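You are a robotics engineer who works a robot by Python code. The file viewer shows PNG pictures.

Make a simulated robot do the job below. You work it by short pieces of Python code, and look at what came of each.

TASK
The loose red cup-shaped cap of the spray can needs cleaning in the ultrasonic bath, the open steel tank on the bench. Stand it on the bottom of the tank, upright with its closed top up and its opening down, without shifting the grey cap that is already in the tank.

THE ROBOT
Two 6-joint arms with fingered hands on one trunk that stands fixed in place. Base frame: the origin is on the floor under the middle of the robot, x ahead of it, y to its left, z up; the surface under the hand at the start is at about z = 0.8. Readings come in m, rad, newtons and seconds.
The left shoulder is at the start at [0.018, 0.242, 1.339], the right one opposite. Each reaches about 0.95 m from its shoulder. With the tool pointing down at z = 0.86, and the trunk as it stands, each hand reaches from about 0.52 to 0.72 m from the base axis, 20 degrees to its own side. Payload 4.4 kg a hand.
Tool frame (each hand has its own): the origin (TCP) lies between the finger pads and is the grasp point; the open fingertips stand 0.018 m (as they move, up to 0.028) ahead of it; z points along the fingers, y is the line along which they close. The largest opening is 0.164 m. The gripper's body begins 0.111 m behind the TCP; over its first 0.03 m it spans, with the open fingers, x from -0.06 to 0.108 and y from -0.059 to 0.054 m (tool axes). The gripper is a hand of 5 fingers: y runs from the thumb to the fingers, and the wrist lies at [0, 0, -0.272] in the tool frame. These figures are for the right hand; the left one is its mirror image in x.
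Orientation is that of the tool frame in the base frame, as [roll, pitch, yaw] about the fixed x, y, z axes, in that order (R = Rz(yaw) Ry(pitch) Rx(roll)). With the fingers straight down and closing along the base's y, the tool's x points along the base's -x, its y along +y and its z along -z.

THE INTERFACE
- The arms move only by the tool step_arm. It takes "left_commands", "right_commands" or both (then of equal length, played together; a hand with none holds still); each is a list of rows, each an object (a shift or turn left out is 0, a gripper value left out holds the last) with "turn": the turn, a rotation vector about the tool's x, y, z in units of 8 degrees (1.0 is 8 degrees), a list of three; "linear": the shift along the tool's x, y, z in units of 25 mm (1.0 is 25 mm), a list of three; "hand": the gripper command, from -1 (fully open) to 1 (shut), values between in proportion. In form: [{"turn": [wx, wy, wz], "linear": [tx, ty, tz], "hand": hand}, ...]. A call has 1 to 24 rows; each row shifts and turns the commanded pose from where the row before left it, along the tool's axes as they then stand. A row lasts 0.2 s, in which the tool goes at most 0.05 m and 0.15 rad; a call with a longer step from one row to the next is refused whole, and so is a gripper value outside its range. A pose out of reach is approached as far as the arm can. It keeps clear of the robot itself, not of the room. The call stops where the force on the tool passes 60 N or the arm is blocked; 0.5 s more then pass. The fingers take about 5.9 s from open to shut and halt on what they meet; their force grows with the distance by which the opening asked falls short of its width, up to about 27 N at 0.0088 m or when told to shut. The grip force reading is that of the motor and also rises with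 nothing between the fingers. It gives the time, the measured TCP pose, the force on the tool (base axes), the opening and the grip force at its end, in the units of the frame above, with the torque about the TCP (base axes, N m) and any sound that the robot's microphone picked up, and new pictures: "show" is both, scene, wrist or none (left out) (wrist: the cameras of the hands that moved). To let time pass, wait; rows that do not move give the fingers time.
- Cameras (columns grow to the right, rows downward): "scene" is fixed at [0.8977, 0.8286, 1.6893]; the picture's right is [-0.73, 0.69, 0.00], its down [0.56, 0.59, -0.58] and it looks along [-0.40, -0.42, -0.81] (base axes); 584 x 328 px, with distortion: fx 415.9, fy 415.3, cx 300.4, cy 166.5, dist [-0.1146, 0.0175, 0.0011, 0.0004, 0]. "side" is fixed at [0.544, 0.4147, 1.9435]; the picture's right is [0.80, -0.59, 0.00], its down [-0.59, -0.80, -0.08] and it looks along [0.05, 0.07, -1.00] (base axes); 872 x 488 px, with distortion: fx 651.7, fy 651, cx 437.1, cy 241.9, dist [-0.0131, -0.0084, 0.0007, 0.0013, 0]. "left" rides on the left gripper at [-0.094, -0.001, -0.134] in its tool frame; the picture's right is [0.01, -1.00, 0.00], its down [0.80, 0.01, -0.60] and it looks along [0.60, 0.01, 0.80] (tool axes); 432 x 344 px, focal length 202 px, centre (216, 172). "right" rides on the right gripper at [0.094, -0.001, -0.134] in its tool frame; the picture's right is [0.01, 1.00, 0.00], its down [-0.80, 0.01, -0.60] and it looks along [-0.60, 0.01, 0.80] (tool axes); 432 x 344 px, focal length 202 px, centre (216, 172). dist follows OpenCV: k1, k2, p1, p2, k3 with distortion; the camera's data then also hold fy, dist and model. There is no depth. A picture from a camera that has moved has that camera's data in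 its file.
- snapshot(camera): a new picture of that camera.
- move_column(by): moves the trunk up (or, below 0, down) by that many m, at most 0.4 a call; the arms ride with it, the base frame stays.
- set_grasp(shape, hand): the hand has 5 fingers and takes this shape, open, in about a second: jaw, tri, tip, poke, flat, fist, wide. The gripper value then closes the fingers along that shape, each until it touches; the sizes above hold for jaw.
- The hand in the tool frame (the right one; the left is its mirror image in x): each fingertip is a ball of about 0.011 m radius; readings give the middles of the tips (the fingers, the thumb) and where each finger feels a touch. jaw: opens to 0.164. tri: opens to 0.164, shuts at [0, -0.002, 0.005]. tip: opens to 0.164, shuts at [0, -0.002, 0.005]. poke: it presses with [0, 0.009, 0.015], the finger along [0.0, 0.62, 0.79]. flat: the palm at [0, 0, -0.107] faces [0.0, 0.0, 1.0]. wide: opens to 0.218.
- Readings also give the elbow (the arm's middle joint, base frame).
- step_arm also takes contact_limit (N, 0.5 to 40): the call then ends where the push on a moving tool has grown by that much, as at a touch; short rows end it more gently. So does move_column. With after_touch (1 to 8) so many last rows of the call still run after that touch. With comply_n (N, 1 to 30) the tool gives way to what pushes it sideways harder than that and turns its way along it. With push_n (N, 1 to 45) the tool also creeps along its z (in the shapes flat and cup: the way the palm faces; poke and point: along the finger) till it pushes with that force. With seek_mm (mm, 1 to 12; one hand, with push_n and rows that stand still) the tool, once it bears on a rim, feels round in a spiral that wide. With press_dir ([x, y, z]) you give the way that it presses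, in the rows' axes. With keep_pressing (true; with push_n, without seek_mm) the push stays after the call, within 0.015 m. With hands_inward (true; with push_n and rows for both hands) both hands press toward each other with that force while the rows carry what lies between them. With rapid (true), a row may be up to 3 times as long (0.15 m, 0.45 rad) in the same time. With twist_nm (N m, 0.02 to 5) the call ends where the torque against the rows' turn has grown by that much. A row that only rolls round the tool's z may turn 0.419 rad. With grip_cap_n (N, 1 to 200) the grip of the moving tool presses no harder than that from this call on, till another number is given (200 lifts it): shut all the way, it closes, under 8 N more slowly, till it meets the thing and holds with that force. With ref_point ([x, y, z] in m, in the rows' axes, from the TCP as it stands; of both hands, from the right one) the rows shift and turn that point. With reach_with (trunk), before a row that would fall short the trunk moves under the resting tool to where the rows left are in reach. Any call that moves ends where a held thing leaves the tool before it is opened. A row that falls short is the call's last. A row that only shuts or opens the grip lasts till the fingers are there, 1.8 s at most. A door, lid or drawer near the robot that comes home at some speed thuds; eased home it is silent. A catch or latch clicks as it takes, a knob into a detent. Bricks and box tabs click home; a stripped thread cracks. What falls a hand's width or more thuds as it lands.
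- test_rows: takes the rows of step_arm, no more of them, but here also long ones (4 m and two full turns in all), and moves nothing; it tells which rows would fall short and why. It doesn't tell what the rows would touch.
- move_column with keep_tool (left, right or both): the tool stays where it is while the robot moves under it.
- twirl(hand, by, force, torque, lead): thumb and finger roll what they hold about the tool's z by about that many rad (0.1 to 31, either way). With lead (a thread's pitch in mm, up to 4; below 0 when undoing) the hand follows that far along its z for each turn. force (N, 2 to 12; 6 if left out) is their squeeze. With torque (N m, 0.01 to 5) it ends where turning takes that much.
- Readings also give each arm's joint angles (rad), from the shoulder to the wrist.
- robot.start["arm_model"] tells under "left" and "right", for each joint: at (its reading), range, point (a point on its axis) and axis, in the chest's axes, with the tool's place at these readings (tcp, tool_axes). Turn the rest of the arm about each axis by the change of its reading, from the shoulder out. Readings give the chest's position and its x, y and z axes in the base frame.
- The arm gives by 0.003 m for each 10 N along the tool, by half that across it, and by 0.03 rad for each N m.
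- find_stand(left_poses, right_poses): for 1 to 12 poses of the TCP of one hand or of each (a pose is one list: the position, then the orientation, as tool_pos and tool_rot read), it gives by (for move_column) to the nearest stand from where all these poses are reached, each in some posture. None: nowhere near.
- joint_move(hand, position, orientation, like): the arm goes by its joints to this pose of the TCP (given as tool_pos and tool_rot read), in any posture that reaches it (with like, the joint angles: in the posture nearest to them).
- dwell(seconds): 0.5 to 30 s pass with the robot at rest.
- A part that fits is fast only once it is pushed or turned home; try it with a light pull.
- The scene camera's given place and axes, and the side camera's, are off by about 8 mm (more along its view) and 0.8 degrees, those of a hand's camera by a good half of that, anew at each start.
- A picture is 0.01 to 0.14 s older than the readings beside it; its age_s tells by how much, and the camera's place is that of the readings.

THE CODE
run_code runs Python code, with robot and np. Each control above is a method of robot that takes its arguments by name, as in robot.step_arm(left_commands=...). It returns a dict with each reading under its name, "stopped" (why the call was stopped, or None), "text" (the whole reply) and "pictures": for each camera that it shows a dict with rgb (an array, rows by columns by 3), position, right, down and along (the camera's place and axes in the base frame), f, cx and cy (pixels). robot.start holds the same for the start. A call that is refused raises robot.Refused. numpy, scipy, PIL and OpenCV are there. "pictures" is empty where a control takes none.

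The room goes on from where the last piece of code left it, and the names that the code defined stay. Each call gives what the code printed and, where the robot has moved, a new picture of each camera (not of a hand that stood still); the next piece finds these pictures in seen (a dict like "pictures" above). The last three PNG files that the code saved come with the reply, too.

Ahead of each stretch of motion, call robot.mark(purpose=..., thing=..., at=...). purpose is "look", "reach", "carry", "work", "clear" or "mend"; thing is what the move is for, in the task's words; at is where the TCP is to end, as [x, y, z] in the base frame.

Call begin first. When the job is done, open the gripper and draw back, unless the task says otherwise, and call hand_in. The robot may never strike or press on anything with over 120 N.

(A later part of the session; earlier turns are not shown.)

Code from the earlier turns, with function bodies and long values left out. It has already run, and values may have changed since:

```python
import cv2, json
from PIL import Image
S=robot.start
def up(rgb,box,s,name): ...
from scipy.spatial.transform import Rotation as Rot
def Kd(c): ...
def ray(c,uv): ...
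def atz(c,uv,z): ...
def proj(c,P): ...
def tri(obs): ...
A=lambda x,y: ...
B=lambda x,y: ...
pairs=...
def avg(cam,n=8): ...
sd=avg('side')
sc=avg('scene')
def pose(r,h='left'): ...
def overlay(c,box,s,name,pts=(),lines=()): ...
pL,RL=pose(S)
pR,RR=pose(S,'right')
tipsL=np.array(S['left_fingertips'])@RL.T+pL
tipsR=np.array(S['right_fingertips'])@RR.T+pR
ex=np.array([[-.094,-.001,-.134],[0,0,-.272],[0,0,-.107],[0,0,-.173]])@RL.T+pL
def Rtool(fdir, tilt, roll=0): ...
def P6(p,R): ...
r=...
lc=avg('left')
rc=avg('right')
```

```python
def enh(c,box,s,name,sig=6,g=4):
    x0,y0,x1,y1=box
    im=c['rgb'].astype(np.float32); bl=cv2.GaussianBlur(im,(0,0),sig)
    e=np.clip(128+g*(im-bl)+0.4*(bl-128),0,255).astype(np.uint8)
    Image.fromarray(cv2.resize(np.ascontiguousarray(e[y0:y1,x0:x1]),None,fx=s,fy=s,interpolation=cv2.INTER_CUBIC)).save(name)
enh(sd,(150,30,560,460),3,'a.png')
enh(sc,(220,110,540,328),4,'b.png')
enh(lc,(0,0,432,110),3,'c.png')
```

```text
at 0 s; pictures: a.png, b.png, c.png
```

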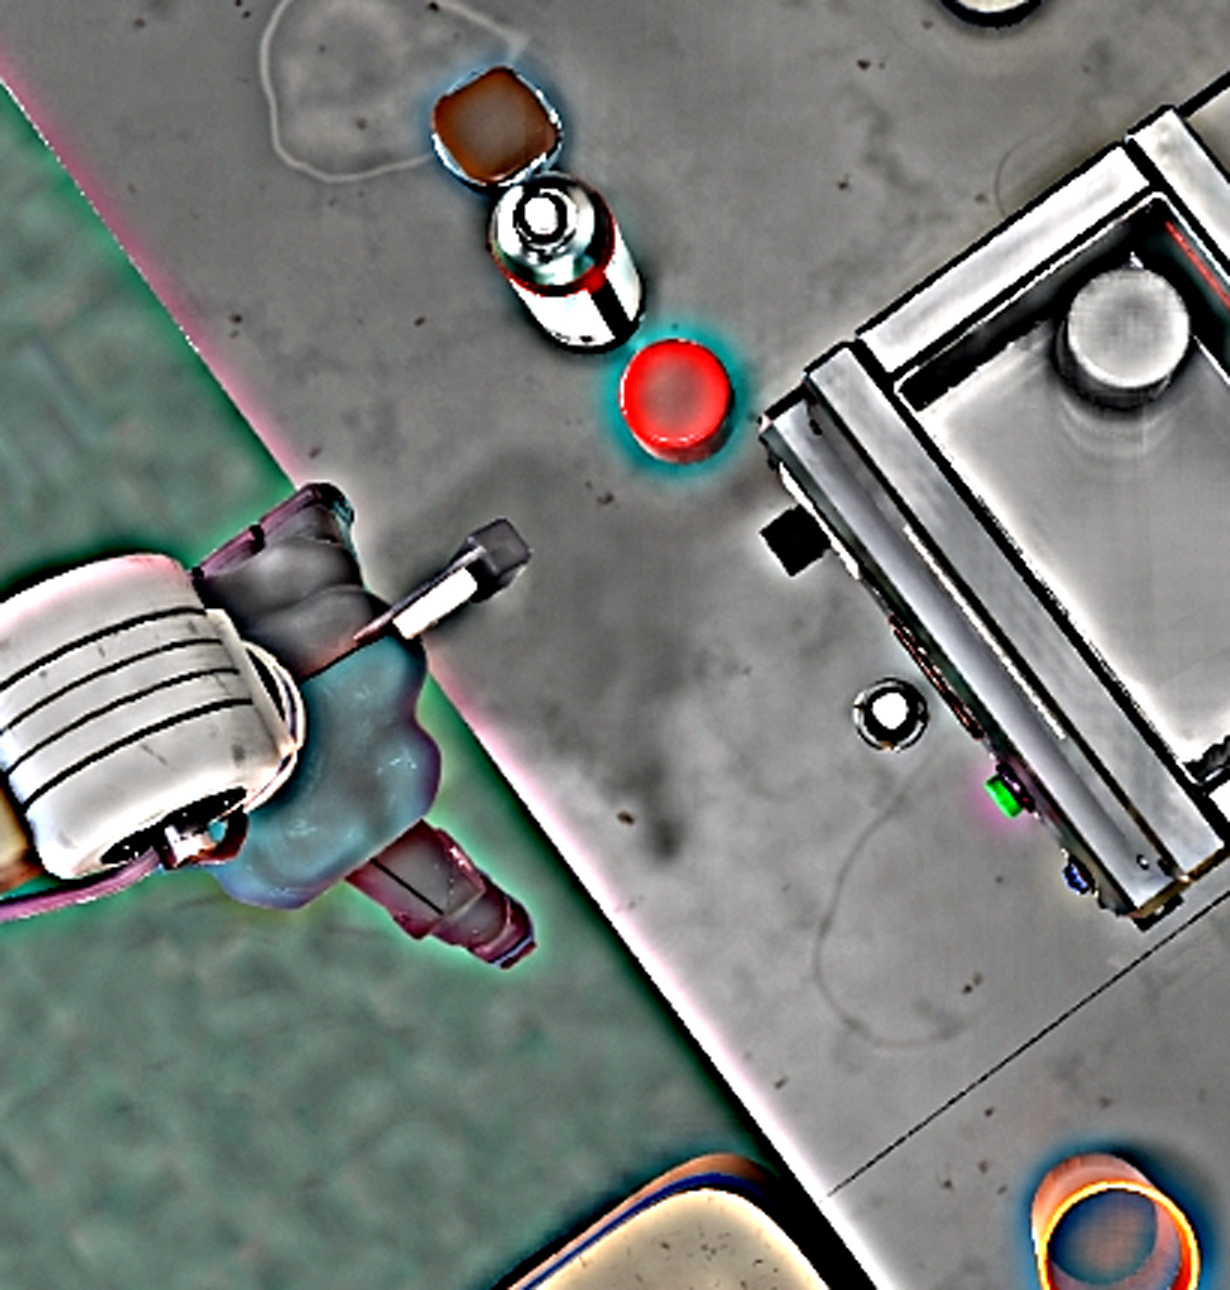

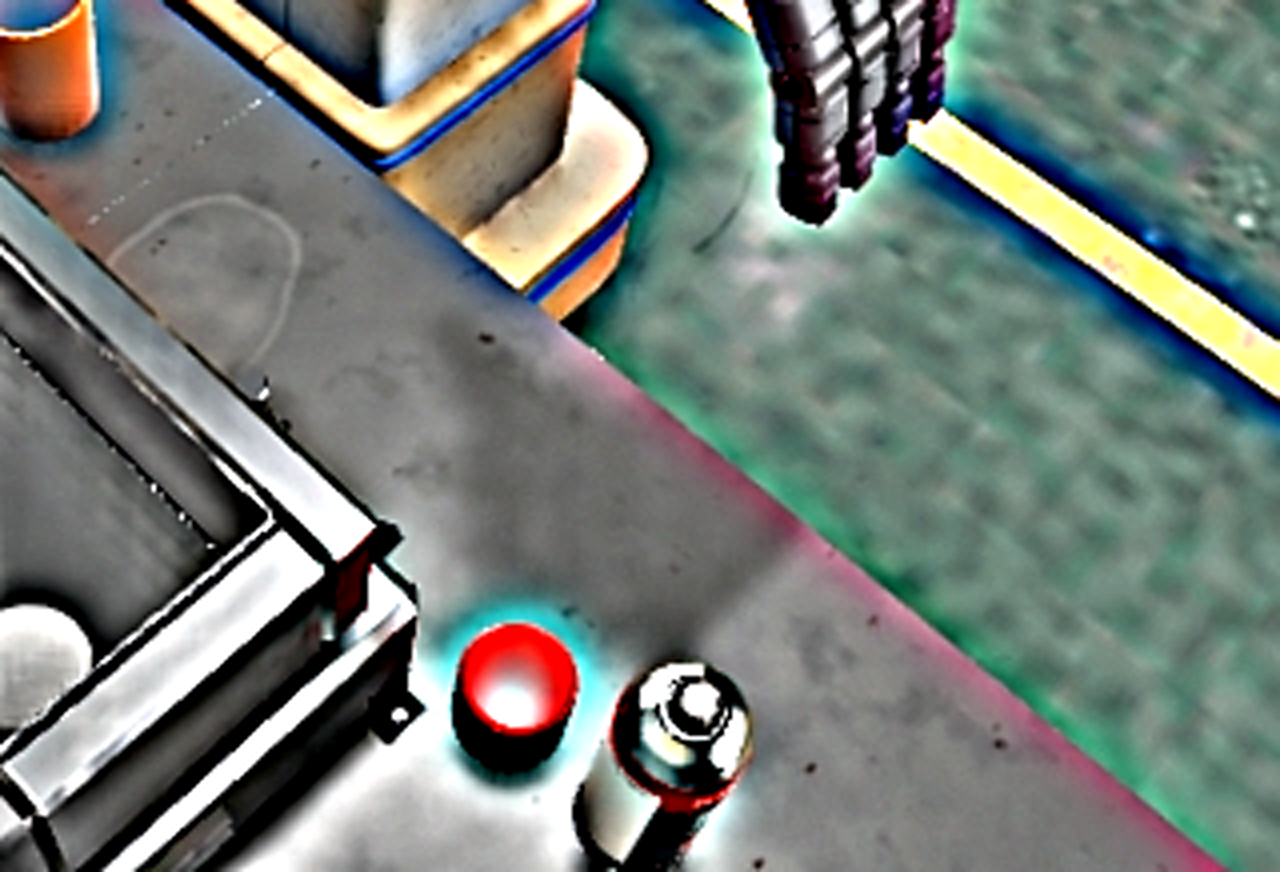

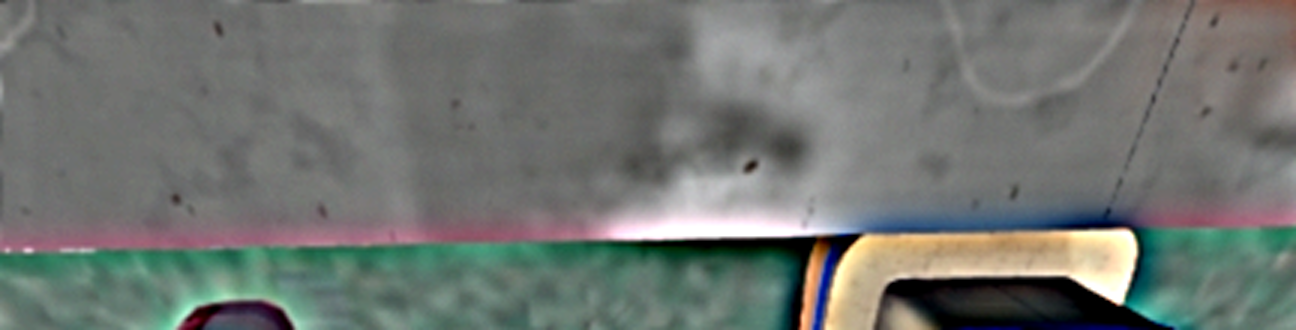

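```python
from scipy.optimize import least_squares
def M(x0,y0,s): return lambda x,y:(x0+(x+.5)/s-.5,y0+(y+.5)/s-.5)
a=M(150,30,3);b=M(220,110,4);l=M(0,0,3);c4=M(0,0,4);hb=M(330,0,6);hc=M(20,0,7);ha=M(120,170,5);a8=M(290,70,8);b10=M(300,245,10)
views={'sd':(sd,0),'sc':(sc,1),'l0':(lc,2),'r0':(rc,3)}
PT={ # name:(plane, obs)
's1':('T',{'sd':a(626,818),'sc':b(487,338),'l0':l(750,166)}),
's2':('T',{'sd':a(236,319),'sc':b(999,744),'l0':l(176,199)}),
's3':('T',{'sd':a(419,321),'sc':b(810,768),'l0':l(218,29)}),
's4':('T',{'sd':a(314,452),'sc':b(873,621),'l0':l(322,211)}),
's5':('T',{'sd':a(780,1083),'sc':b(315,163),'l0':l(1014,192)}),
's6':('T',{'sd':a(604,498),'sc':b(568,611)}),
's7':('T',{'sd':a(989,1112),'l0':l(1215,20)}),
's8':('T',{'sd':a(921,1185),'l0':l(1206,111)}),
'rimNL':('R',{'sd':A(503,384),'sc':B(795,482)}),'rimFL':('R',{'sd':A(768,193),'sc':B(512,718)}),
'rimFR':('R',{'sd':A(1073,587),'sc':B(207,350)}),'rimNR':('R',{'sd':A(812,790),'sc':B(478,167)}),
'flNR':('F',{'sd':A(800,765),'sc':B(498,279)}),'flFR':('F',{'sd':A(1012,603),'sc':B(280,432)}),
'red':(None,{'sd':a8(682,724),'sc':b10(495,345)}),'grey':(None,{'sd':A(739,327),'sc':B(546,626)}),'nozzle':(None,{'sd':a8(319,246),'sc':b10(955,398)}),
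'outNL':(None,{'sd':A(418,372),'sc':B(893,487)}),'outFR':(None,{'sd':A(1165,597),'sc':B(122,347)}),
'baseNL':(None,{'sd':a8(912,825),'sc':b10(238,165)}),
'pot4':('P',{'sd':(736,280),'sc':c4(306,933)}),'potn':('P',{'sd':(685,440),'sc':c4(513,573)}),'potf':('P',{'sd':(794,356),'sc':c4(201,767)}),
'pad1':('Y',{'r0':l(623,625),'sc':c4(270,333)}),'pad2':('Y',{'r0':l(433,624),'sc':c4(226,279)}),
}
KN=[('sc',tipsL[0],hb(552,955)),('sc',tipsL[1],hb(618,908)),('sc',tipsL[2],hb(675,858)),('sc',tipsL[3],hb(728,808)),('sc',tipsL[4],hb(168,550)),
('sc',tipsR[3],hc(548,552)),('sc',tipsR[2],hc(612,516)),('sc',tipsR[1],hc(676,480)),('sc',tipsR[0],hc(742,445)),
('sd',tipsL[4],ha(995,865))]
def adj(c,x):
    c=dict(c);Rm=np.stack([c['right'],c['down'],c['along']],1)
    c['position']=c['position']+Rm@x[:3]; Rm=Rm@Rot.from_rotvec(x[3:]).as_matrix()
    c['right'],c['down'],c['along']=Rm.T; return c
def BA(verbose=True):
    names=list(PT);pl=sorted({v[0] for v in PT.values() if v[0]})
    P0=np.array([tri([(views[k][0],uv) for k,uv in PT[n][1].items()])[0] for n in names])
    z0=[np.mean([P0[i,2] for i,n in enumerate(names) if PT[n][0]==p]) for p in pl]
    sg=np.array([[.006,.006,.01,.01,.01,.01]]*2+[[.003,.003,.004,.006,.006,.006]]*2).ravel()
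    def res(x):
        V={k:adj(c,x[6*i:6*i+6]) for k,(c,i) in views.items()}
        z=dict(zip(pl,x[24:24+len(pl)]));P=x[24+len(pl):].reshape(-1,3)
        r=list(x[:24]/sg)
        for n,p in zip(names,P):
            s=0.4 if n[0]=='s' else 0.8
            for k,uv in PT[n][1].items(): r+=list((proj(V[k],p)[0]-uv)/s)
            if PT[n][0]: r.append((p[2]-z[PT[n][0]])/.0005)
        for k,p,uv in KN: r+=list((proj(V[k],p)[0]-uv)/1.2)
        return np.array(r)
    o=least_squares(res,np.r_[np.zeros(24),z0,P0.ravel()],loss='soft_l1',x_scale=0.01)
    x=o.x;C=np.sqrt(np.diag(np.linalg.inv(o.jac.T@o.jac)))
    P=dict(zip(names,x[24+len(pl):].reshape(-1,3)))
    if verbose:
        print(x[:24].reshape(4,6),'cost',o.cost,len(o.fun)-len(x),'max',np.abs(o.fun).max())
        print(dict(zip(pl,x[24:24+len(pl)].round(4))))
        for n,s in zip(names,C[24+len(pl):].reshape(-1,3)): print(n,P[n],s)
    return x[:24].reshape(4,6),P,{k:adj(c,x[6*i:6*i+6]) for k,(c,i) in views.items()}
X,P,V=BA()
```

```text
[[-0.006  -0.0003  0.004   0.0005 -0.0055  0.0025]
 [ 0.0029 -0.0076  0.0071  0.013   0.012  -0.0078]
 [ 0.0022  0.0013 -0.0013 -0.0013 -0.001   0.003 ]
 [-0.0003  0.0005  0.     -0.0006 -0.0003  0.0002]] cost 37.08859993901093 69 max 20.38826900368548
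{'F': np.float64(0.9283), 'P': np.float64(0.8081), 'R': np.float64(1.0115), 'T': np.float64(0.8107), 'Y': np.float64(0.9073)}
s1 [0.4194 0.4961 0.8107] [0.0022 0.0016 0.0044]
s2 [0.4062 0.8715 0.8107] [0.0025 0.0029 0.0044]
s3 [0.4924 0.8053 0.8107] [0.0022 0.0024 0.0044]
s4 [0.3976 0.7784 0.8107] [0.0024 0.0023 0.0044]
s5 [0.4017 0.3222 0.8107] [0.0024 0.0022 0.0044]
s6 [0.5187 0.6541 0.8107] [0.0021 0.0018 0.0044]
s7 [0.4874 0.2388 0.8107] [0.0022 0.0028 0.0044]
s8 [0.4435 0.2209 0.8108] [0.0024 0.0029 0.0044]
rimNL [0.6671 0.574  1.0115] [0.0021 0.0018 0.0034]
rimFL [0.8265 0.5735 1.0115] [0.0025 0.002  0.0034]
rimFR [0.8266 0.3333 1.0115] [0.0021 0.0026 0.0034]
rimNR [0.6674 0.3313 1.0115] [0.0019 0.0023 0.0034]
flNR [0.6812 0.3377 0.9283] [0.0023 0.0026 0.0041]
flFR [0.8202 0.3388 0.9284] [0.0025 0.0029 0.0041]
red [0.5871 0.6695 0.8599] [0.0023 0.0019 0.0051]
grey [0.7855 0.5341 0.9694] [0.0023 0.002  0.0044]
nozzle [0.5804 0.7556 0.9835] [0.0022 0.0019 0.0039]
outNL [0.6372 0.6041 1.0101] [0.0021 0.0016 0.0038]
outFR [0.8576 0.3042 1.0137] [0.0022 0.0028 0.0046]
baseNL [0.6108 0.6153 0.8998] [0.0022 0.0018 0.0047]
pot4 [0.9675 0.1382 0.8081] [0.0028 0.0044 0.0057]
potn [ 0.7286 -0.0228  0.8081] [0.0023 0.0051 0.0057]
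potf [ 0.9664 -0.0232  0.8081] [0.0027 0.0055 0.0057]
pad1 [ 0.7679 -0.2516  0.9073] [0.0025 0.0033 0.0033]
pad2 [ 0.7683 -0.3356  0.9073] [0.0025 0.004  0.0033]
at 0 s; pictures: none, as the robot has not moved
```

```python
del PT['pad2']
X,P,V=BA()
am=S['arm_model']['left']
AT=np.array(am['at']);PTS=np.array(am['point']);AX=np.array(am['axis']);RNG=np.array(am['range'])
def fk_ch(q,links=False):
    R=np.eye(3);t=np.zeros(3);L=[]
    for i in range(7):
        L.append(R@PTS[i]+t)
        if i==2: continue
        Ri=Rot.from_rotvec(AX[i]/np.linalg.norm(AX[i])*(q[i]-AT[i])).as_matrix()
        t=t+R@(PTS[i]-Ri@PTS[i]);R=R@Ri
    o=(R@np.array(am['tcp'])+t,R@np.array(am['tool_axes']).T)
    return o+(np.array(L),) if links else o
CP=np.array(S['chest position']);CA=np.array(S['chest axes']).T
p,R=fk_ch(S['left_joint angles']);print(CA@p+CP,CA@R,pL,RL)
print(CA@np.array(am['tool_axes']))
print(CA.T@p+CP)
print(RL.T@(CA@PTS[5]+CP-pL))
def circ(c,r,z): t=np.linspace(0,2*np.pi,50); return np.stack([c[0]+r*np.cos(t),c[1]+r*np.sin(t),0*t+z],1)
def rect(x0,x1,y0,y1,z): return np.array([[x0,y0,z],[x1,y0,z],[x1,y1,z],[x0,y1,z],[x0,y0,z]])
zt=P['s1'][2]
L=[circ(P['red'],.031,P['red'][2]),circ(P['red'],.032,zt),circ(P['nozzle'],.032,zt),circ(P['nozzle'],.032,zt+.14),circ(P['grey'],.031,P['grey'][2]),circ(P['grey'],.032,P['flNR'][2]),
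rect(.667,.827,.332,.574,1.011),rect(.672,.822,.337,.569,.925),rect(.637,.858,.302,.604,1.011),rect(.608,.925,.289,.617,.90)]
overlay(V['sd'],(280,30,720,360),3,'a.png',[],L);overlay(V['sc'],(90,120,430,328),4,'b.png',[],L)
```

```text
[[-0.0058 -0.0002  0.004   0.0005 -0.0056  0.0025]
 [ 0.0028 -0.0077  0.0071  0.0129  0.0121 -0.0078]
 [ 0.0022  0.0013 -0.0013 -0.0013 -0.001   0.003 ]
 [-0.0004  0.0006 -0.0002 -0.0007 -0.0004  0.    ]] cost 37.05960036605403 67 max 20.38834054167495
{'F': np.float64(0.9283), 'P': np.float64(0.808), 'R': np.float64(1.0115), 'T': np.float64(0.8107), 'Y': np.float64(0.9074)}
s1 [0.4194 0.4962 0.8107] [0.0022 0.0016 0.0044]
s2 [0.4062 0.8716 0.8107] [0.0025 0.0029 0.0044]
s3 [0.4924 0.8054 0.8106] [0.0022 0.0024 0.0044]
s4 [0.3976 0.7784 0.8106] [0.0024 0.0023 0.0044]
s5 [0.4017 0.3222 0.8106] [0.0024 0.0022 0.0044]
s6 [0.5187 0.6541 0.8107] [0.0021 0.0018 0.0044]
s7 [0.4874 0.2388 0.8106] [0.0022 0.0028 0.0044]
s8 [0.4435 0.2209 0.8108] [0.0024 0.0029 0.0044]
rimNL [0.6671 0.574  1.0115] [0.0021 0.0018 0.0034]
rimFL [0.8265 0.5735 1.0115] [0.0025 0.002  0.0034]
rimFR [0.8266 0.3333 1.0115] [0.0021 0.0026 0.0034]
rimNR [0.6674 0.3313 1.0115] [0.0019 0.0023 0.0034]
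flNR [0.6812 0.3377 0.9283] [0.0023 0.0026 0.0041]
flFR [0.8202 0.3388 0.9283] [0.0025 0.0029 0.0042]
red [0.5871 0.6695 0.8599] [0.0023 0.0019 0.0051]
grey [0.7855 0.5341 0.9694] [0.0023 0.002  0.0044]
nozzle [0.5804 0.7556 0.9835] [0.0022 0.0019 0.0039]
outNL [0.6373 0.6041 1.0101] [0.0021 0.0016 0.0038]
outFR [0.8576 0.3042 1.0137] [0.0022 0.0028 0.0046]
baseNL [0.6108 0.6153 0.8998] [0.0022 0.0018 0.0047]
pot4 [0.9675 0.1382 0.808 ] [0.0028 0.0044 0.0057]
potn [ 0.7286 -0.0228  0.808 ] [0.0023 0.0051 0.0057]
potf [ 0.9664 -0.0232  0.808 ] [0.0027 0.0055 0.0057]
pad1 [ 0.768  -0.2518  0.9074] [0.0027 0.0033 0.0035]
[0.3744 0.5605 1.1231] [[-1.      0.0013  0.0025]
 [ 0.0012  1.      0.0016]
 [-0.0025  0.0016 -1.    ]] [0.3799 0.5633 1.1186] [[-1.     -0.0004 -0.003 ]
 [-0.0004  1.      0.0006]
 [ 0.003   0.0006 -1.    ]]
[[-0.9996  0.0005 -0.0251]
 [ 0.0004  1.      0.0022]
 [ 0.0251  0.0022 -0.9997]]
[0.3792 0.5616 1.1344]
[ 0.0071 -0.0028 -0.2762]
at 0 s; pictures: a.png, b.png
```

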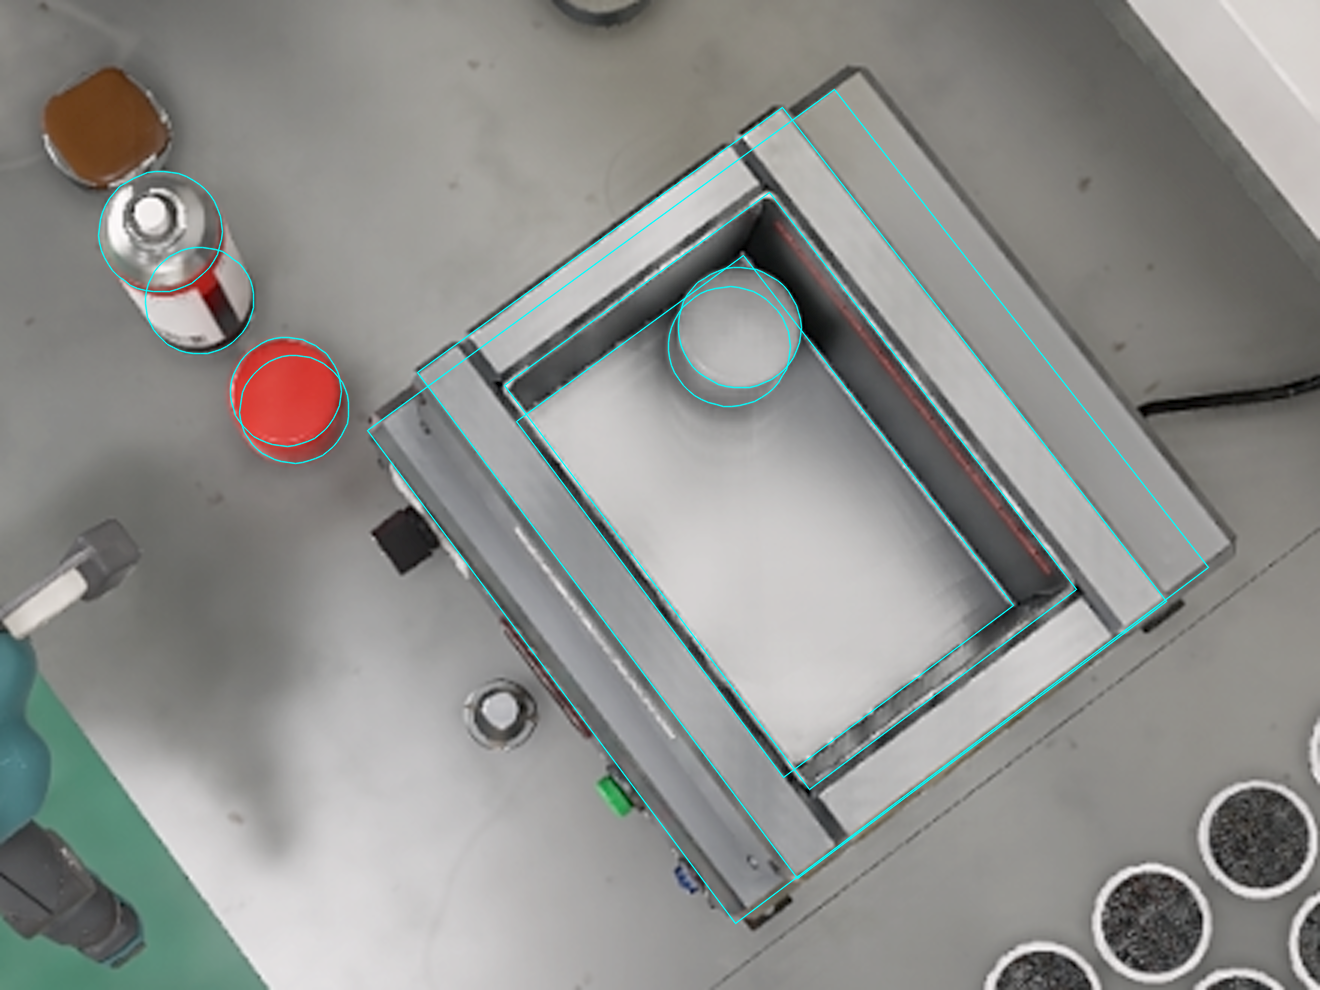

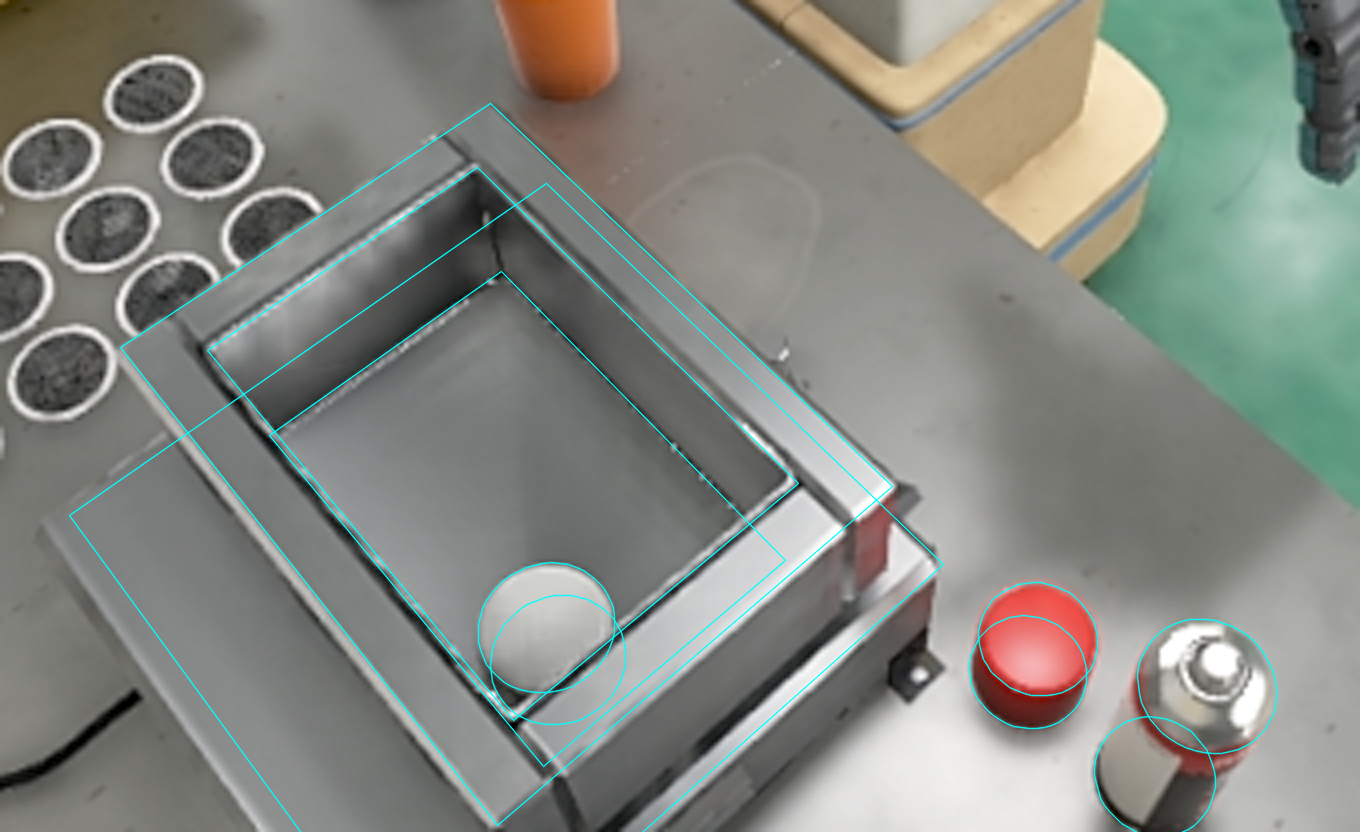

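```python
del PT['flNR']; PT['pad2']=('Y',{'r0':l(433,624),'sc':c4(226,279)})
X,P,V=BA()
toT=lambda p:RL.T@(p-pL)
print('index PIP',toT(tri([(V['l0'],l(95,450)),(V['sc'],hb(528,793))])[0]))
print('thumb IP',toT(tri([(V['l0'],l(1037,617)),(V['sd'],ha(915,728))])[0]))
def onx(c,uv,x,ax=0):
    o,r=ray(c,uv);o=toT(o);r=RL.T@r;return o+r*(x-o[ax])/r[ax]
print('PIP',onx(V['l0'],l(95,450),-.056),'MCP',onx(V['l0'],l(170,870),-.057),'DIP',onx(V['l0'],l(215,348),-.053),'thIP',onx(V['l0'],l(1037,617),-.015),'thDIP',onx(V['l0'],l(1000,505),-.012),'thMCP',onx(V['l0'],l(930,940),-.015))
# hand outline overlay
def box(x0,x1,y0,y1,z): return rect(x0,x1,y0,y1,z)@RL.T+pL
L=[box(-.064,.064,-.059,.054,-.111),box(-.064,.064,-.059,.054,-.141),box(-.108,-.085,-.012,.012,-.134)]
overlay(V['sd'],(120,170,350,370),5,'a.png',[tipsL,ex],L)
overlay(V['sc'],(330,0,490,180),6,'b.png',[tipsL,ex],L)
off=pL-(CA@fk_ch(S['left_joint angles'])[0]+CP)
def ik(p,R,q0,dz=0):
    idx=[0,1,3,4,5,6]
    def f(x):
        q=np.zeros(7);q[idx]=x;pp,RR_=fk_ch(q)
        return np.r_[CA@pp+CP+[0,0,dz]-p,0.3*Rot.from_matrix(CA@RR_@R.T).as_rotvec()]
    o=least_squares(f,np.clip(np.array(q0)[idx],RNG[idx,0]+1e-3,RNG[idx,1]-1e-3),bounds=(RNG[idx,0],RNG[idx,1]))
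    q=np.zeros(7);q[idx]=o.x;return q,np.linalg.norm(o.fun)
def row(p0,R0,p1,R1,hand=None):
    d={'linear':[float(v) for v in R0.T@(p1-p0)/.025],'turn':[float(v) for v in np.degrees(Rot.from_matrix(R0.T@R1).as_rotvec())/8]}
    if hand is not None:d['hand']=float(hand)
    return d
q0=np.array(S['left_joint angles'])
for name,p,fd,t,ro in [('place',[.755,.42,.97],90,15,0),('place',[.76,.42,.97],90,20,0),('place',[.76,.42,.97],90,25,0),('pick',[.587,.6695,.858],165,20,0),('pick',[.587,.6695,.858],140,20,0),('pick',[.587,.6695,.858],15,0,-15),('pick',[.587,.6695,.858],15,0,15)]:
    R=Rtool(fd,t,ro);p=np.array(p)
    print(name,fd,t,ro,R[:,2],*ik(p,R,q0))
    print('   ',robot.test_rows(left_commands=[row(pL,RL,p,R)])['text'])
```

```text
[[-0.0054 -0.0004  0.0036  0.0005 -0.0059  0.0022]
 [ 0.003  -0.0082  0.007   0.0122  0.0118 -0.0074]
 [ 0.0022  0.0012 -0.0013 -0.0012 -0.0008  0.0028]
 [-0.0003  0.0005  0.     -0.0006 -0.0003  0.0002]] cost 34.031356717738305 67 max 20.355969607154947
{'F': np.float64(0.9296), 'P': np.float64(0.8086), 'R': np.float64(1.0119), 'T': np.float64(0.8104), 'Y': np.float64(0.9074)}
s1 [0.4195 0.4961 0.8104] [0.0022 0.0016 0.0044]
s2 [0.4063 0.8717 0.8104] [0.0025 0.0029 0.0044]
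s3 [0.4925 0.8054 0.8104] [0.0022 0.0024 0.0044]
s4 [0.3977 0.7785 0.8104] [0.0024 0.0023 0.0044]
s5 [0.4019 0.322  0.8104] [0.0024 0.0022 0.0044]
s6 [0.5188 0.6541 0.8105] [0.0021 0.0018 0.0044]
s7 [0.4876 0.2385 0.8104] [0.0022 0.0028 0.0044]
s8 [0.4437 0.2206 0.8105] [0.0024 0.0029 0.0044]
rimNL [0.6673 0.5739 1.0119] [0.0021 0.0017 0.0034]
rimFL [0.8266 0.5734 1.0119] [0.0025 0.002  0.0034]
rimFR [0.8268 0.3333 1.0119] [0.0021 0.0025 0.0034]
rimNR [0.6676 0.3313 1.0119] [0.0019 0.0023 0.0034]
flFR [0.8204 0.339  0.9296] [0.0025 0.0029 0.0049]
red [0.5872 0.6695 0.8599] [0.0023 0.0019 0.0051]
grey [0.7856 0.5341 0.9698] [0.0023 0.002  0.0044]
nozzle [0.5806 0.7555 0.9837] [0.0022 0.0019 0.004 ]
outNL [0.6374 0.6041 1.0104] [0.0021 0.0017 0.0039]
outFR [0.8578 0.3042 1.0143] [0.0022 0.0028 0.0046]
baseNL [0.611  0.6153 0.8999] [0.0022 0.0018 0.0047]
pot4 [0.9677 0.1383 0.8086] [0.0028 0.0044 0.0057]
potn [ 0.7289 -0.0227  0.8086] [0.0022 0.0051 0.0057]
potf [ 0.9666 -0.0231  0.8086] [0.0027 0.0055 0.0057]
pad1 [ 0.7679 -0.2517  0.9074] [0.0025 0.0033 0.0033]
pad2 [ 0.7683 -0.3356  0.9074] [0.0025 0.004  0.0033]
index PIP [-0.0554  0.0736 -0.063 ]
thumb IP [-0.0191 -0.0668 -0.0649]
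PIP [-0.056   0.0703 -0.0674] MCP [-0.057   0.0268 -0.1198] DIP [-0.053   0.0806 -0.0241] thIP [-0.015  -0.071  -0.0606] thDIP [-0.012  -0.0829 -0.0226] thMCP [-0.015  -0.0336 -0.1101]
place 90 15 0 [ 0.2588  0.     -0.9659] [ 1.1343  0.5105  0.      0.3856 -2.7052  1.326  -1.7756] 2.952401432991152e-11
    every row is in reach
left fingertips at the last pose, as now bent (base frame): [[0.793, 0.512, 0.98], [0.765, 0.512, 0.973], [0.738, 0.513, 0.965], [0.71, 0.513, 0.958], [0.751, 0.322, 0.972]]
place 90 20 0 [ 0.342   0.     -0.9397] [ 0.9946  0.5188  0.      0.6448 -2.6739  1.3471 -1.7172] 2.5458685270800333e-08
    every row is in reach
left fingertips at the last pose, as now bent (base frame): [[0.797, 0.512, 0.984], [0.77, 0.512, 0.974], [0.744, 0.513, 0.964], [0.717, 0.513, 0.954], [0.756, 0.322, 0.972]]
place 90 25 0 [ 0.4226  0.     -0.9063] [ 0.8815  0.5282  0.      0.8368 -2.649   1.3283 -1.6719] 3.5991803207167323e-09
    every row is in reach
left fingertips at the last pose, as now bent (base frame): [[0.796, 0.512, 0.988], [0.77, 0.512, 0.975], [0.745, 0.513, 0.964], [0.719, 0.513, 0.951], [0.756, 0.322, 0.972]]
pick 165 20 0 [ 0.0885  0.3304 -0.9397] [ 0.718   0.7123  0.      0.5994 -2.8331  1.2699 -0.5898] 9.343086019962694e-09
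    every row is in reach
left fingertips at the last pose, as now bent (base frame): [[0.504, 0.734, 0.871], [0.497, 0.708, 0.861], [0.49, 0.683, 0.851], [0.483, 0.656, 0.841], [0.677, 0.645, 0.86]]
pick 140 20 0 [ 0.2198  0.262  -0.9397] [ 0.5737  0.7711  0.      0.7936 -2.6425  1.2276 -1.0151] 1.0120194091990358e-08
    every row is in reach
left fingertips at the last pose, as now bent (base frame): [[0.539, 0.761, 0.871], [0.521, 0.741, 0.861], [0.504, 0.72, 0.851], [0.487, 0.7, 0.841], [0.658, 0.607, 0.86]]
pick 15 0 -15 [-0.25   -0.067  -0.9659] [ 0.6817  0.7555  0.      0.7359 -2.6134  1.6167 -3.002 ] 0.12879605006748407
    left hand would fall short: row 1 (row 1: joint 6 at its end (1 is at the shoulder); short by 0.113 m and 0.436 rad; no clear posture reaches the last pose from here; with reach_with the robot looks for a place from which the rows are in reach)
left fingertips at the last pose, as now bent (base frame): [[0.679, 0.65, 0.833], [0.672, 0.678, 0.833], [0.664, 0.705, 0.833], [0.657, 0.733, 0.833], [0.491, 0.645, 0.884]]
pick 15 0 15 [ 0.25    0.067  -0.9659] [ 0.4136  0.8327  0.      1.048  -2.4609  1.2693 -3.002 ] 0.058455581775099165
    left hand would fall short: row 1 (row 1: joint 6 at its end (1 is at the shoulder); short by 0.05 m and 0.175 rad; another posture of the arm reaches the last pose; with reach_with the robot looks for a place from which the rows are in reach)
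left fingertips at the last pose, as now bent (base frame): [[0.682, 0.651, 0.881], [0.674, 0.679, 0.881], [0.667, 0.706, 0.881], [0.66, 0.734, 0.881], [0.493, 0.645, 0.834]]
at 0 s; pictures: scene, side, a.png, b.png
```

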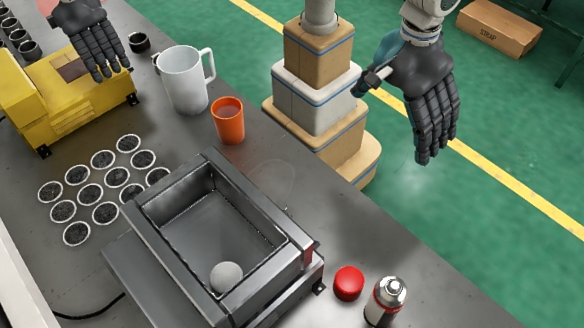

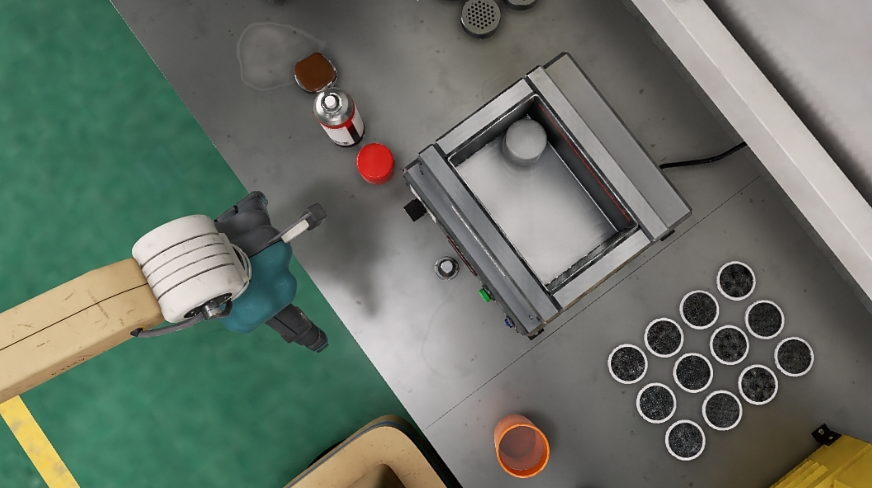

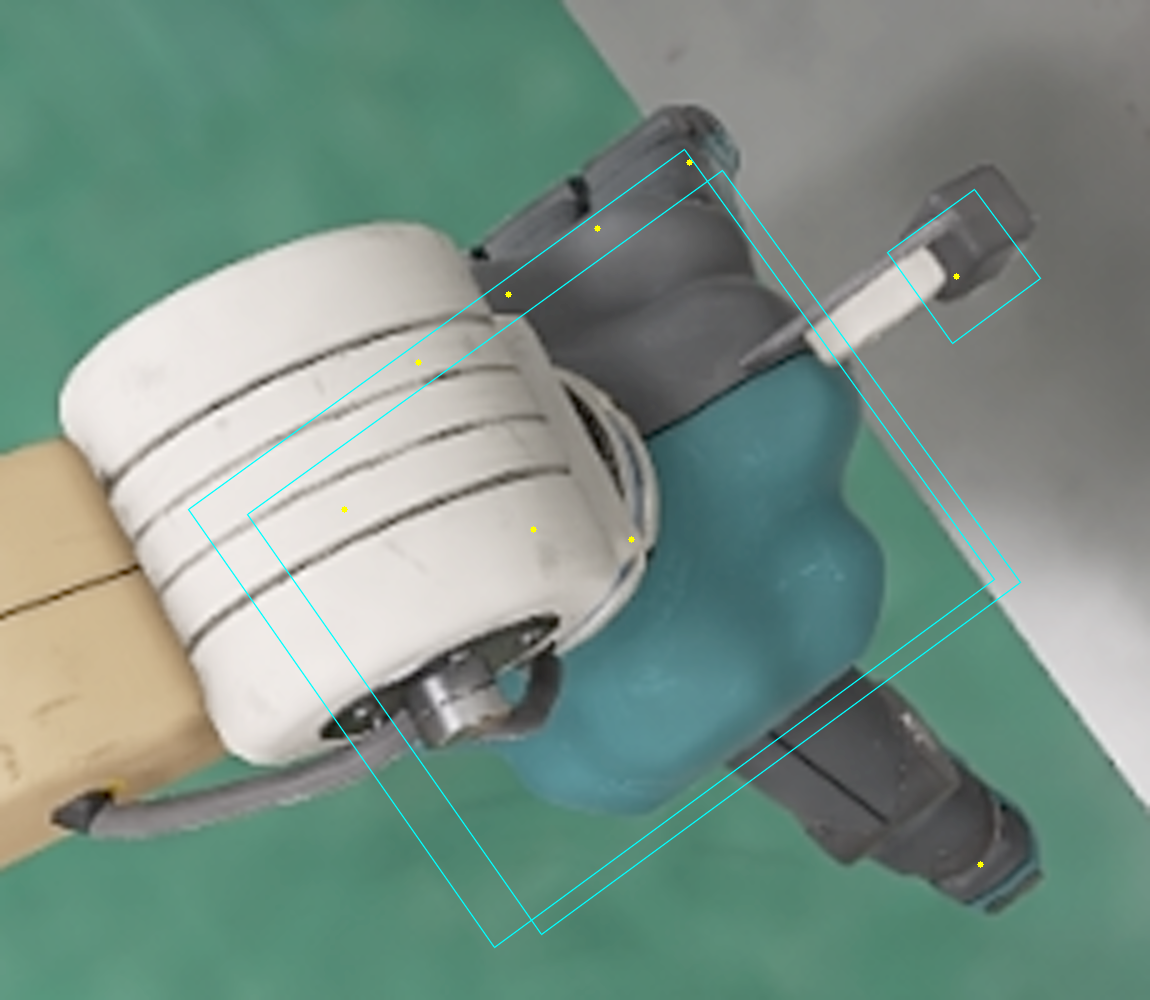

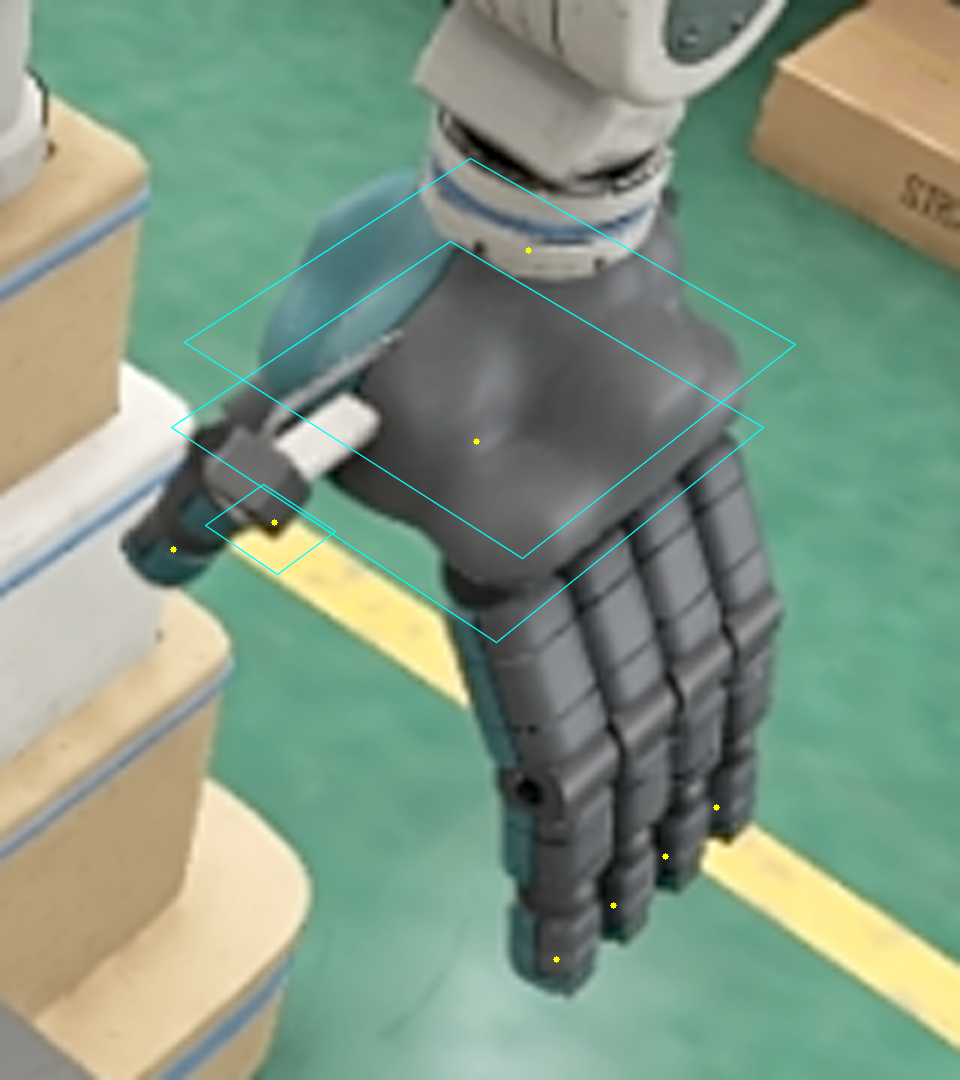

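```python
for n in PT:
    for k,uv in PT[n][1].items():
        e=np.linalg.norm(proj(V[k],P[n])[0]-uv)
        if e>1.5: print('outlier',n,k,e)
def chain(base,L1,L2,tip,sgn):
    d=np.array(tip)-base;D=min(np.linalg.norm(d),L1+L2-1e-5);a=np.arctan2(d[0],d[1])
    b=np.arccos((L1**2+D**2-L2**2)/(2*L1*D));return base+L1*np.array([np.sin(a+sgn*b),np.cos(a+sgn*b)])
def handpts(gap,full=False):
    u=gap/.164;bul=4*u*(1-u)
    ft=np.array([.011+gap/2,.007+.009*bul]);tt=np.array([-.014-gap/2,.003+.009*bul])
    o=[]
    fb=np.array([.03,-.118]);fp=chain(fb,.069,.074,ft,1)
    tb=np.array([-.035,-.115]);tp=chain(tb,.064,.071,tt,-1)
    for x in (-.043,-.014,.014,.043):
        for s in np.linspace(0,1,7):
            o.append([x,*(fb+(fp-fb)*s),.0145,0]);o.append([x,*(fp+(ft-fp)*s),.0135-.0025*s,1 if s==1 else 0])
    for s in np.linspace(0,1,7):
        o.append([0,*(tb+(tp-tb)*s),.019,2]);o.append([0,*(tp+(tt-tp)*s),.016-.003*s,3 if s==1 else 2])
    for z in (-.122,-.14):
        for x in np.linspace(-.049,.049,7):
            for y in ((-.044,-.022,0,.02,.039) if full else (0,.02,.039)): o.append([x,y,z,.015,4])
        for x in (-.03,0,.03): o.append([x,-.044,z,.015,4]);o.append([x*1.3,-.022,z,.015,4])
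    for z in (-.15,-.18,-.21): o.append([0,0,z,.04,5])
    o.append([0,0,-.272,.065,5])
    o.append([-.098,0,-.145,.017,6]);o.append([-.075,0,-.145,.01,6])
    return np.array(o)
def sdbox(p,lo,hi):
    q=np.abs(p-(np.array(lo)+hi)/2)-(np.array(hi)-lo)/2
    return np.linalg.norm(np.maximum(q,0),axis=1)+np.minimum(q.max(1),0)
def sdcyl(p,c,r,z0,z1):
    q=np.stack([np.linalg.norm(p[:,:2]-c[:2],axis=1)-r,np.abs(p[:,2]-(z0+z1)/2)-(z1-z0)/2],1)
    return np.linalg.norm(np.maximum(q,0),axis=1)+np.minimum(q.max(1),0)
W=dict(can=np.array([.5806,.7555]),grey=np.array([.7856,.534]),zt=.810,zf=.923,d=np.zeros(3))
def dists(p):
    c=W['can'];zt=W['zt'];q=p-W['d']
    return {'can':np.minimum.reduce([sdcyl(p,c,.033,zt,zt+.143),sdcyl(p,c,.024,zt,zt+.156),sdcyl(p,c,.016,zt,zt+.163),sdcyl(p,c,.008,zt,zt+.176)]),
    'base':sdbox(q,[.607,.289,.8],[.945,.618,.905]),'knob':sdbox(q,[.577,.545,.835],[.61,.585,.885]),'foot':sdbox(q,[.612,.61,.8],[.642,.64,.822]),
    'wN':sdbox(q,[.637,.302,.8],[.672,.604,1.012]),'wF':sdbox(q,[.822,.302,.8],[.858,.604,1.012]),'wR':sdbox(q,[.637,.302,.8],[.858,.337,1.012]),'wL':sdbox(q,[.637,.569,.8],[.858,.604,1.012]),
    'grey':sdcyl(p,W['grey'],.0325,.9,W['zf']+.049)}
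def clear(p,R,H):
    w=H[:,:3]@R.T+p
    return {k:(round(float((v-H[:,3]).min()),4),int(H[(v-H[:,3]).argmin(),4])) for k,v in dists(w).items()}
def mn(c): return min(v[0] for v in c.values())
def low(c,n=4): return sorted(c.items(),key=lambda kv:kv[1])[:n]
G=np.array([0,-.0015,.0135]) # middle between the pads at the cap's width
def tcp_for(c,R): return np.array(c)-R@G
Hp=handpts(.085);Hr=handpts(.075);Hf=handpts(.085,True);Hg=handpts(.06)
for t in (10,14,17,20):
  for ro in (-10,-5,0,5):
    best=[]
    for fd in range(140,200,5):
        R=Rtool(fd,t,ro);p=tcp_for([.5872,.6695,.81+.032],R);c=clear(p,R,Hp);best.append((mn(c),fd,low(c,3),mn(clear(p,R,Hf))))
    bb=max(best);R=Rtool(bb[1],t,ro);p=tcp_for([.5872,.6695,.842],R);q,e=ik(p,R,[.7,.7,0,.6,-2.7,1.3,-.6])
    print(t,ro,'pick',bb,q[[3,4]],round(e,4),'floor',round(((Hg[:,:3]@R.T+p)[:,2]-Hg[:,3]).min()-.81,4))
    best=[]
    for fd in range(70,135,5):
      R=Rtool(fd,t,ro)
      for x in np.arange(.745,.77,.003):
        for y in (.41,.42,.43):
          p=tcp_for([x,y,.955],R);c=clear(p,R,Hr);best.append((mn(c),fd,round(x,3),y,low(c,3)))
    bb=max(best);R=Rtool(bb[1],t,ro);q,e=ik(tcp_for([bb[2],bb[3],.955],R),R,[1,.5,0,.6,-2.7,1.3,-1.7])
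    print('      place',bb,q[[3,4]],round(e,4))
```

```text
outlier s8 sd 8.142927540877068
outlier flFR sc 1.9862185714291691
10 -10 pick (0.0173, 180, [('can', (0.0173, 6)), ('wN', (0.0177, 4)), ('wL', (0.0177, 4))], 0.0146) [ 0.5977 -2.5719] 0.0 floor 0.0045
      place (0.0151, 80, np.float64(0.745), 0.42, [('grey', (0.0151, 0)), ('wF', (0.0152, 1)), ('wN', (0.0154, 0))]) [ 0.1761 -2.5193] 0.0248
10 -5 pick (0.0104, 175, [('wN', (0.0104, 4)), ('wL', (0.0104, 4)), ('can', (0.0125, 6))], 0.0097) [ 0.2261 -2.656 ] 0.0 floor 0.008
      place (0.0152, 80, np.float64(0.745), 0.42, [('wF', (0.0152, 1)), ('wN', (0.0157, 0)), ('wR', (0.0159, 2))]) [ 0.1761 -2.6086] 0.0157
10 0 pick (0.0029, 170, [('wN', (0.0029, 4)), ('wL', (0.0029, 4)), ('can', (0.0088, 1))], 0.0029) [ 0.1758 -2.7224] 0.0109 floor 0.0117
      place (0.0129, 80, np.float64(0.745), 0.43, [('grey', (0.0129, 0)), ('wF', (0.0152, 1)), ('wN', (0.0162, 0))]) [ 0.1761 -2.6948] 0.0094
10 5 pick (-0.0032, 185, [('wN', (-0.0032, 4)), ('wL', (-0.0032, 4)), ('can', (0.0146, 6))], -0.0194) [ 0.1758 -2.8056] 0.0336 floor 0.0154
      place (0.0119, 75, np.float64(0.745), 0.43, [('wF', (0.0119, 1)), ('wR', (0.0121, 2)), ('grey', (0.0161, 0))]) [ 0.1762 -2.7693] 0.0016
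14 -10 pick (0.0152, 175, [('base', (0.0152, 2)), ('can', (0.0156, 1)), ('wN', (0.02, 4))], 0.0152) [ 0.7256 -2.6179] 0.0 floor 0.0016
      place (0.0122, 80, np.float64(0.748), 0.42, [('wN', (0.0122, 0)), ('wF', (0.0125, 1)), ('grey', (0.0146, 0))]) [ 0.1761 -2.4765] 0.0148
14 -5 pick (0.0088, 175, [('wN', (0.0088, 4)), ('wL', (0.0088, 4)), ('base', (0.0126, 2))], 0.0088) [ 0.5232 -2.7042] 0.0 floor 0.0051
      place (0.0126, 80, np.float64(0.748), 0.42, [('wF', (0.0126, 1)), ('wN', (0.0128, 0)), ('wR', (0.0163, 2))]) [ 0.1761 -2.5671] 0.0055
14 0 pick (0.0037, 170, [('wN', (0.0037, 4)), ('wL', (0.0037, 4)), ('base', (0.0053, 2))], 0.0031) [ 0.1758 -2.7947] 0.0019 floor 0.0088
      place (0.0124, 80, np.float64(0.748), 0.43, [('grey', (0.0124, 0)), ('wF', (0.0126, 1)), ('wN', (0.0135, 0))]) [ 0.2898 -2.6498] 0.0
14 5 pick (-0.0023, 165, [('base', (-0.0023, 2)), ('wN', (-0.0009, 4)), ('wL', (-0.0009, 4))], -0.0046) [ 0.1758 -2.8566] 0.0108 floor 0.0126
      place (0.0124, 75, np.float64(0.745), 0.43, [('wF', (0.0124, 1)), ('wR', (0.0132, 2)), ('grey', (0.0161, 0))]) [ 0.5678 -2.706 ] 0.0
17 -10 pick (0.0139, 180, [('wN', (0.0139, 4)), ('wL', (0.0139, 4)), ('base', (0.0153, 2))], 0.013) [ 0.766  -2.7218] 0.0 floor -0.0005
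      place (0.0109, 75, np.float64(0.745), 0.42, [('wN', (0.0109, 0)), ('wF', (0.0124, 1)), ('grey', (0.0156, 0))]) [ 0.176  -2.4252] 0.0095
17 -5 pick (0.0089, 175, [('base', (0.0089, 2)), ('wN', (0.0091, 4)), ('wL', (0.0091, 4))], 0.0089) [ 0.6239 -2.7581] 0.0 floor 0.003
      place (0.0115, 75, np.float64(0.745), 0.42, [('wN', (0.0115, 0)), ('wF', (0.0125, 1)), ('wR', (0.0188, 2))]) [ 0.3146 -2.5043] 0.0
17 0 pick (0.0016, 170, [('base', (0.0016, 2)), ('wN', (0.0048, 4)), ('wL', (0.0048, 4))], 0.0016) [ 0.4289 -2.8216] 0.0 floor 0.0067
      place (0.0121, 75, np.float64(0.745), 0.43, [('wN', (0.0121, 0)), ('wF', (0.0127, 1)), ('grey', (0.0137, 0))]) [ 0.5444 -2.5759] 0.0
17 5 pick (-0.0058, 165, [('base', (-0.0058, 2)), ('wN', (-0.0037, 4)), ('wL', (-0.0037, 4))], -0.0058) [ 0.3499 -2.8623] 0.0078 floor 0.0104
      place (0.0125, 75, np.float64(0.745), 0.43, [('wN', (0.0125, 0)), ('wF', (0.0129, 1)), ('wR', (0.014, 2))]) [ 0.7061 -2.6658] 0.0
20 -10 pick (0.0116, 180, [('base', (0.0116, 2)), ('wN', (0.0133, 4)), ('wL', (0.0133, 4))], 0.0116) [ 0.8137 -2.792 ] 0.0 floor -0.0026
      place (0.0097, 70, np.float64(0.745), 0.42, [('wF', (0.0097, 1)), ('wN', (0.0125, 0)), ('base', (0.0136, 1))]) [ 0.176  -2.3681] 0.0078
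20 -5 pick (0.0051, 175, [('base', (0.0051, 2)), ('wN', (0.0093, 4)), ('wL', (0.0093, 4))], 0.0051) [ 0.6983 -2.8178] 0.0 floor 0.0009
      place (0.0098, 70, np.float64(0.745), 0.43, [('wF', (0.0098, 1)), ('grey', (0.0112, 0)), ('wN', (0.0129, 0))]) [ 0.3246 -2.4313] 0.0
20 0 pick (-0.001, 175, [('wN', (-0.001, 4)), ('wL', (-0.001, 4)), ('base', (0.0029, 2))], -0.0022) [ 0.5323 -2.8623] 0.0069 floor 0.0046
      place (0.0102, 75, np.float64(0.748), 0.43, [('wN', (0.0102, 0)), ('wF', (0.0102, 1)), ('grey', (0.0129, 0))]) [ 0.6507 -2.5365] 0.0
20 5 pick (-0.0085, 170, [('wN', (-0.0085, 4)), ('wL', (-0.0085, 4)), ('base', (-0.0039, 2))], -0.0085) [ 0.506  -2.8623] 0.0187 floor 0.0083
      place (0.0106, 75, np.float64(0.748), 0.43, [('wF', (0.0106, 1)), ('wN', (0.011, 0)), ('wR', (0.0148, 2))]) [ 0.7848 -2.6308] 0.0
at 0 s; pictures: none, as the robot has not moved
```

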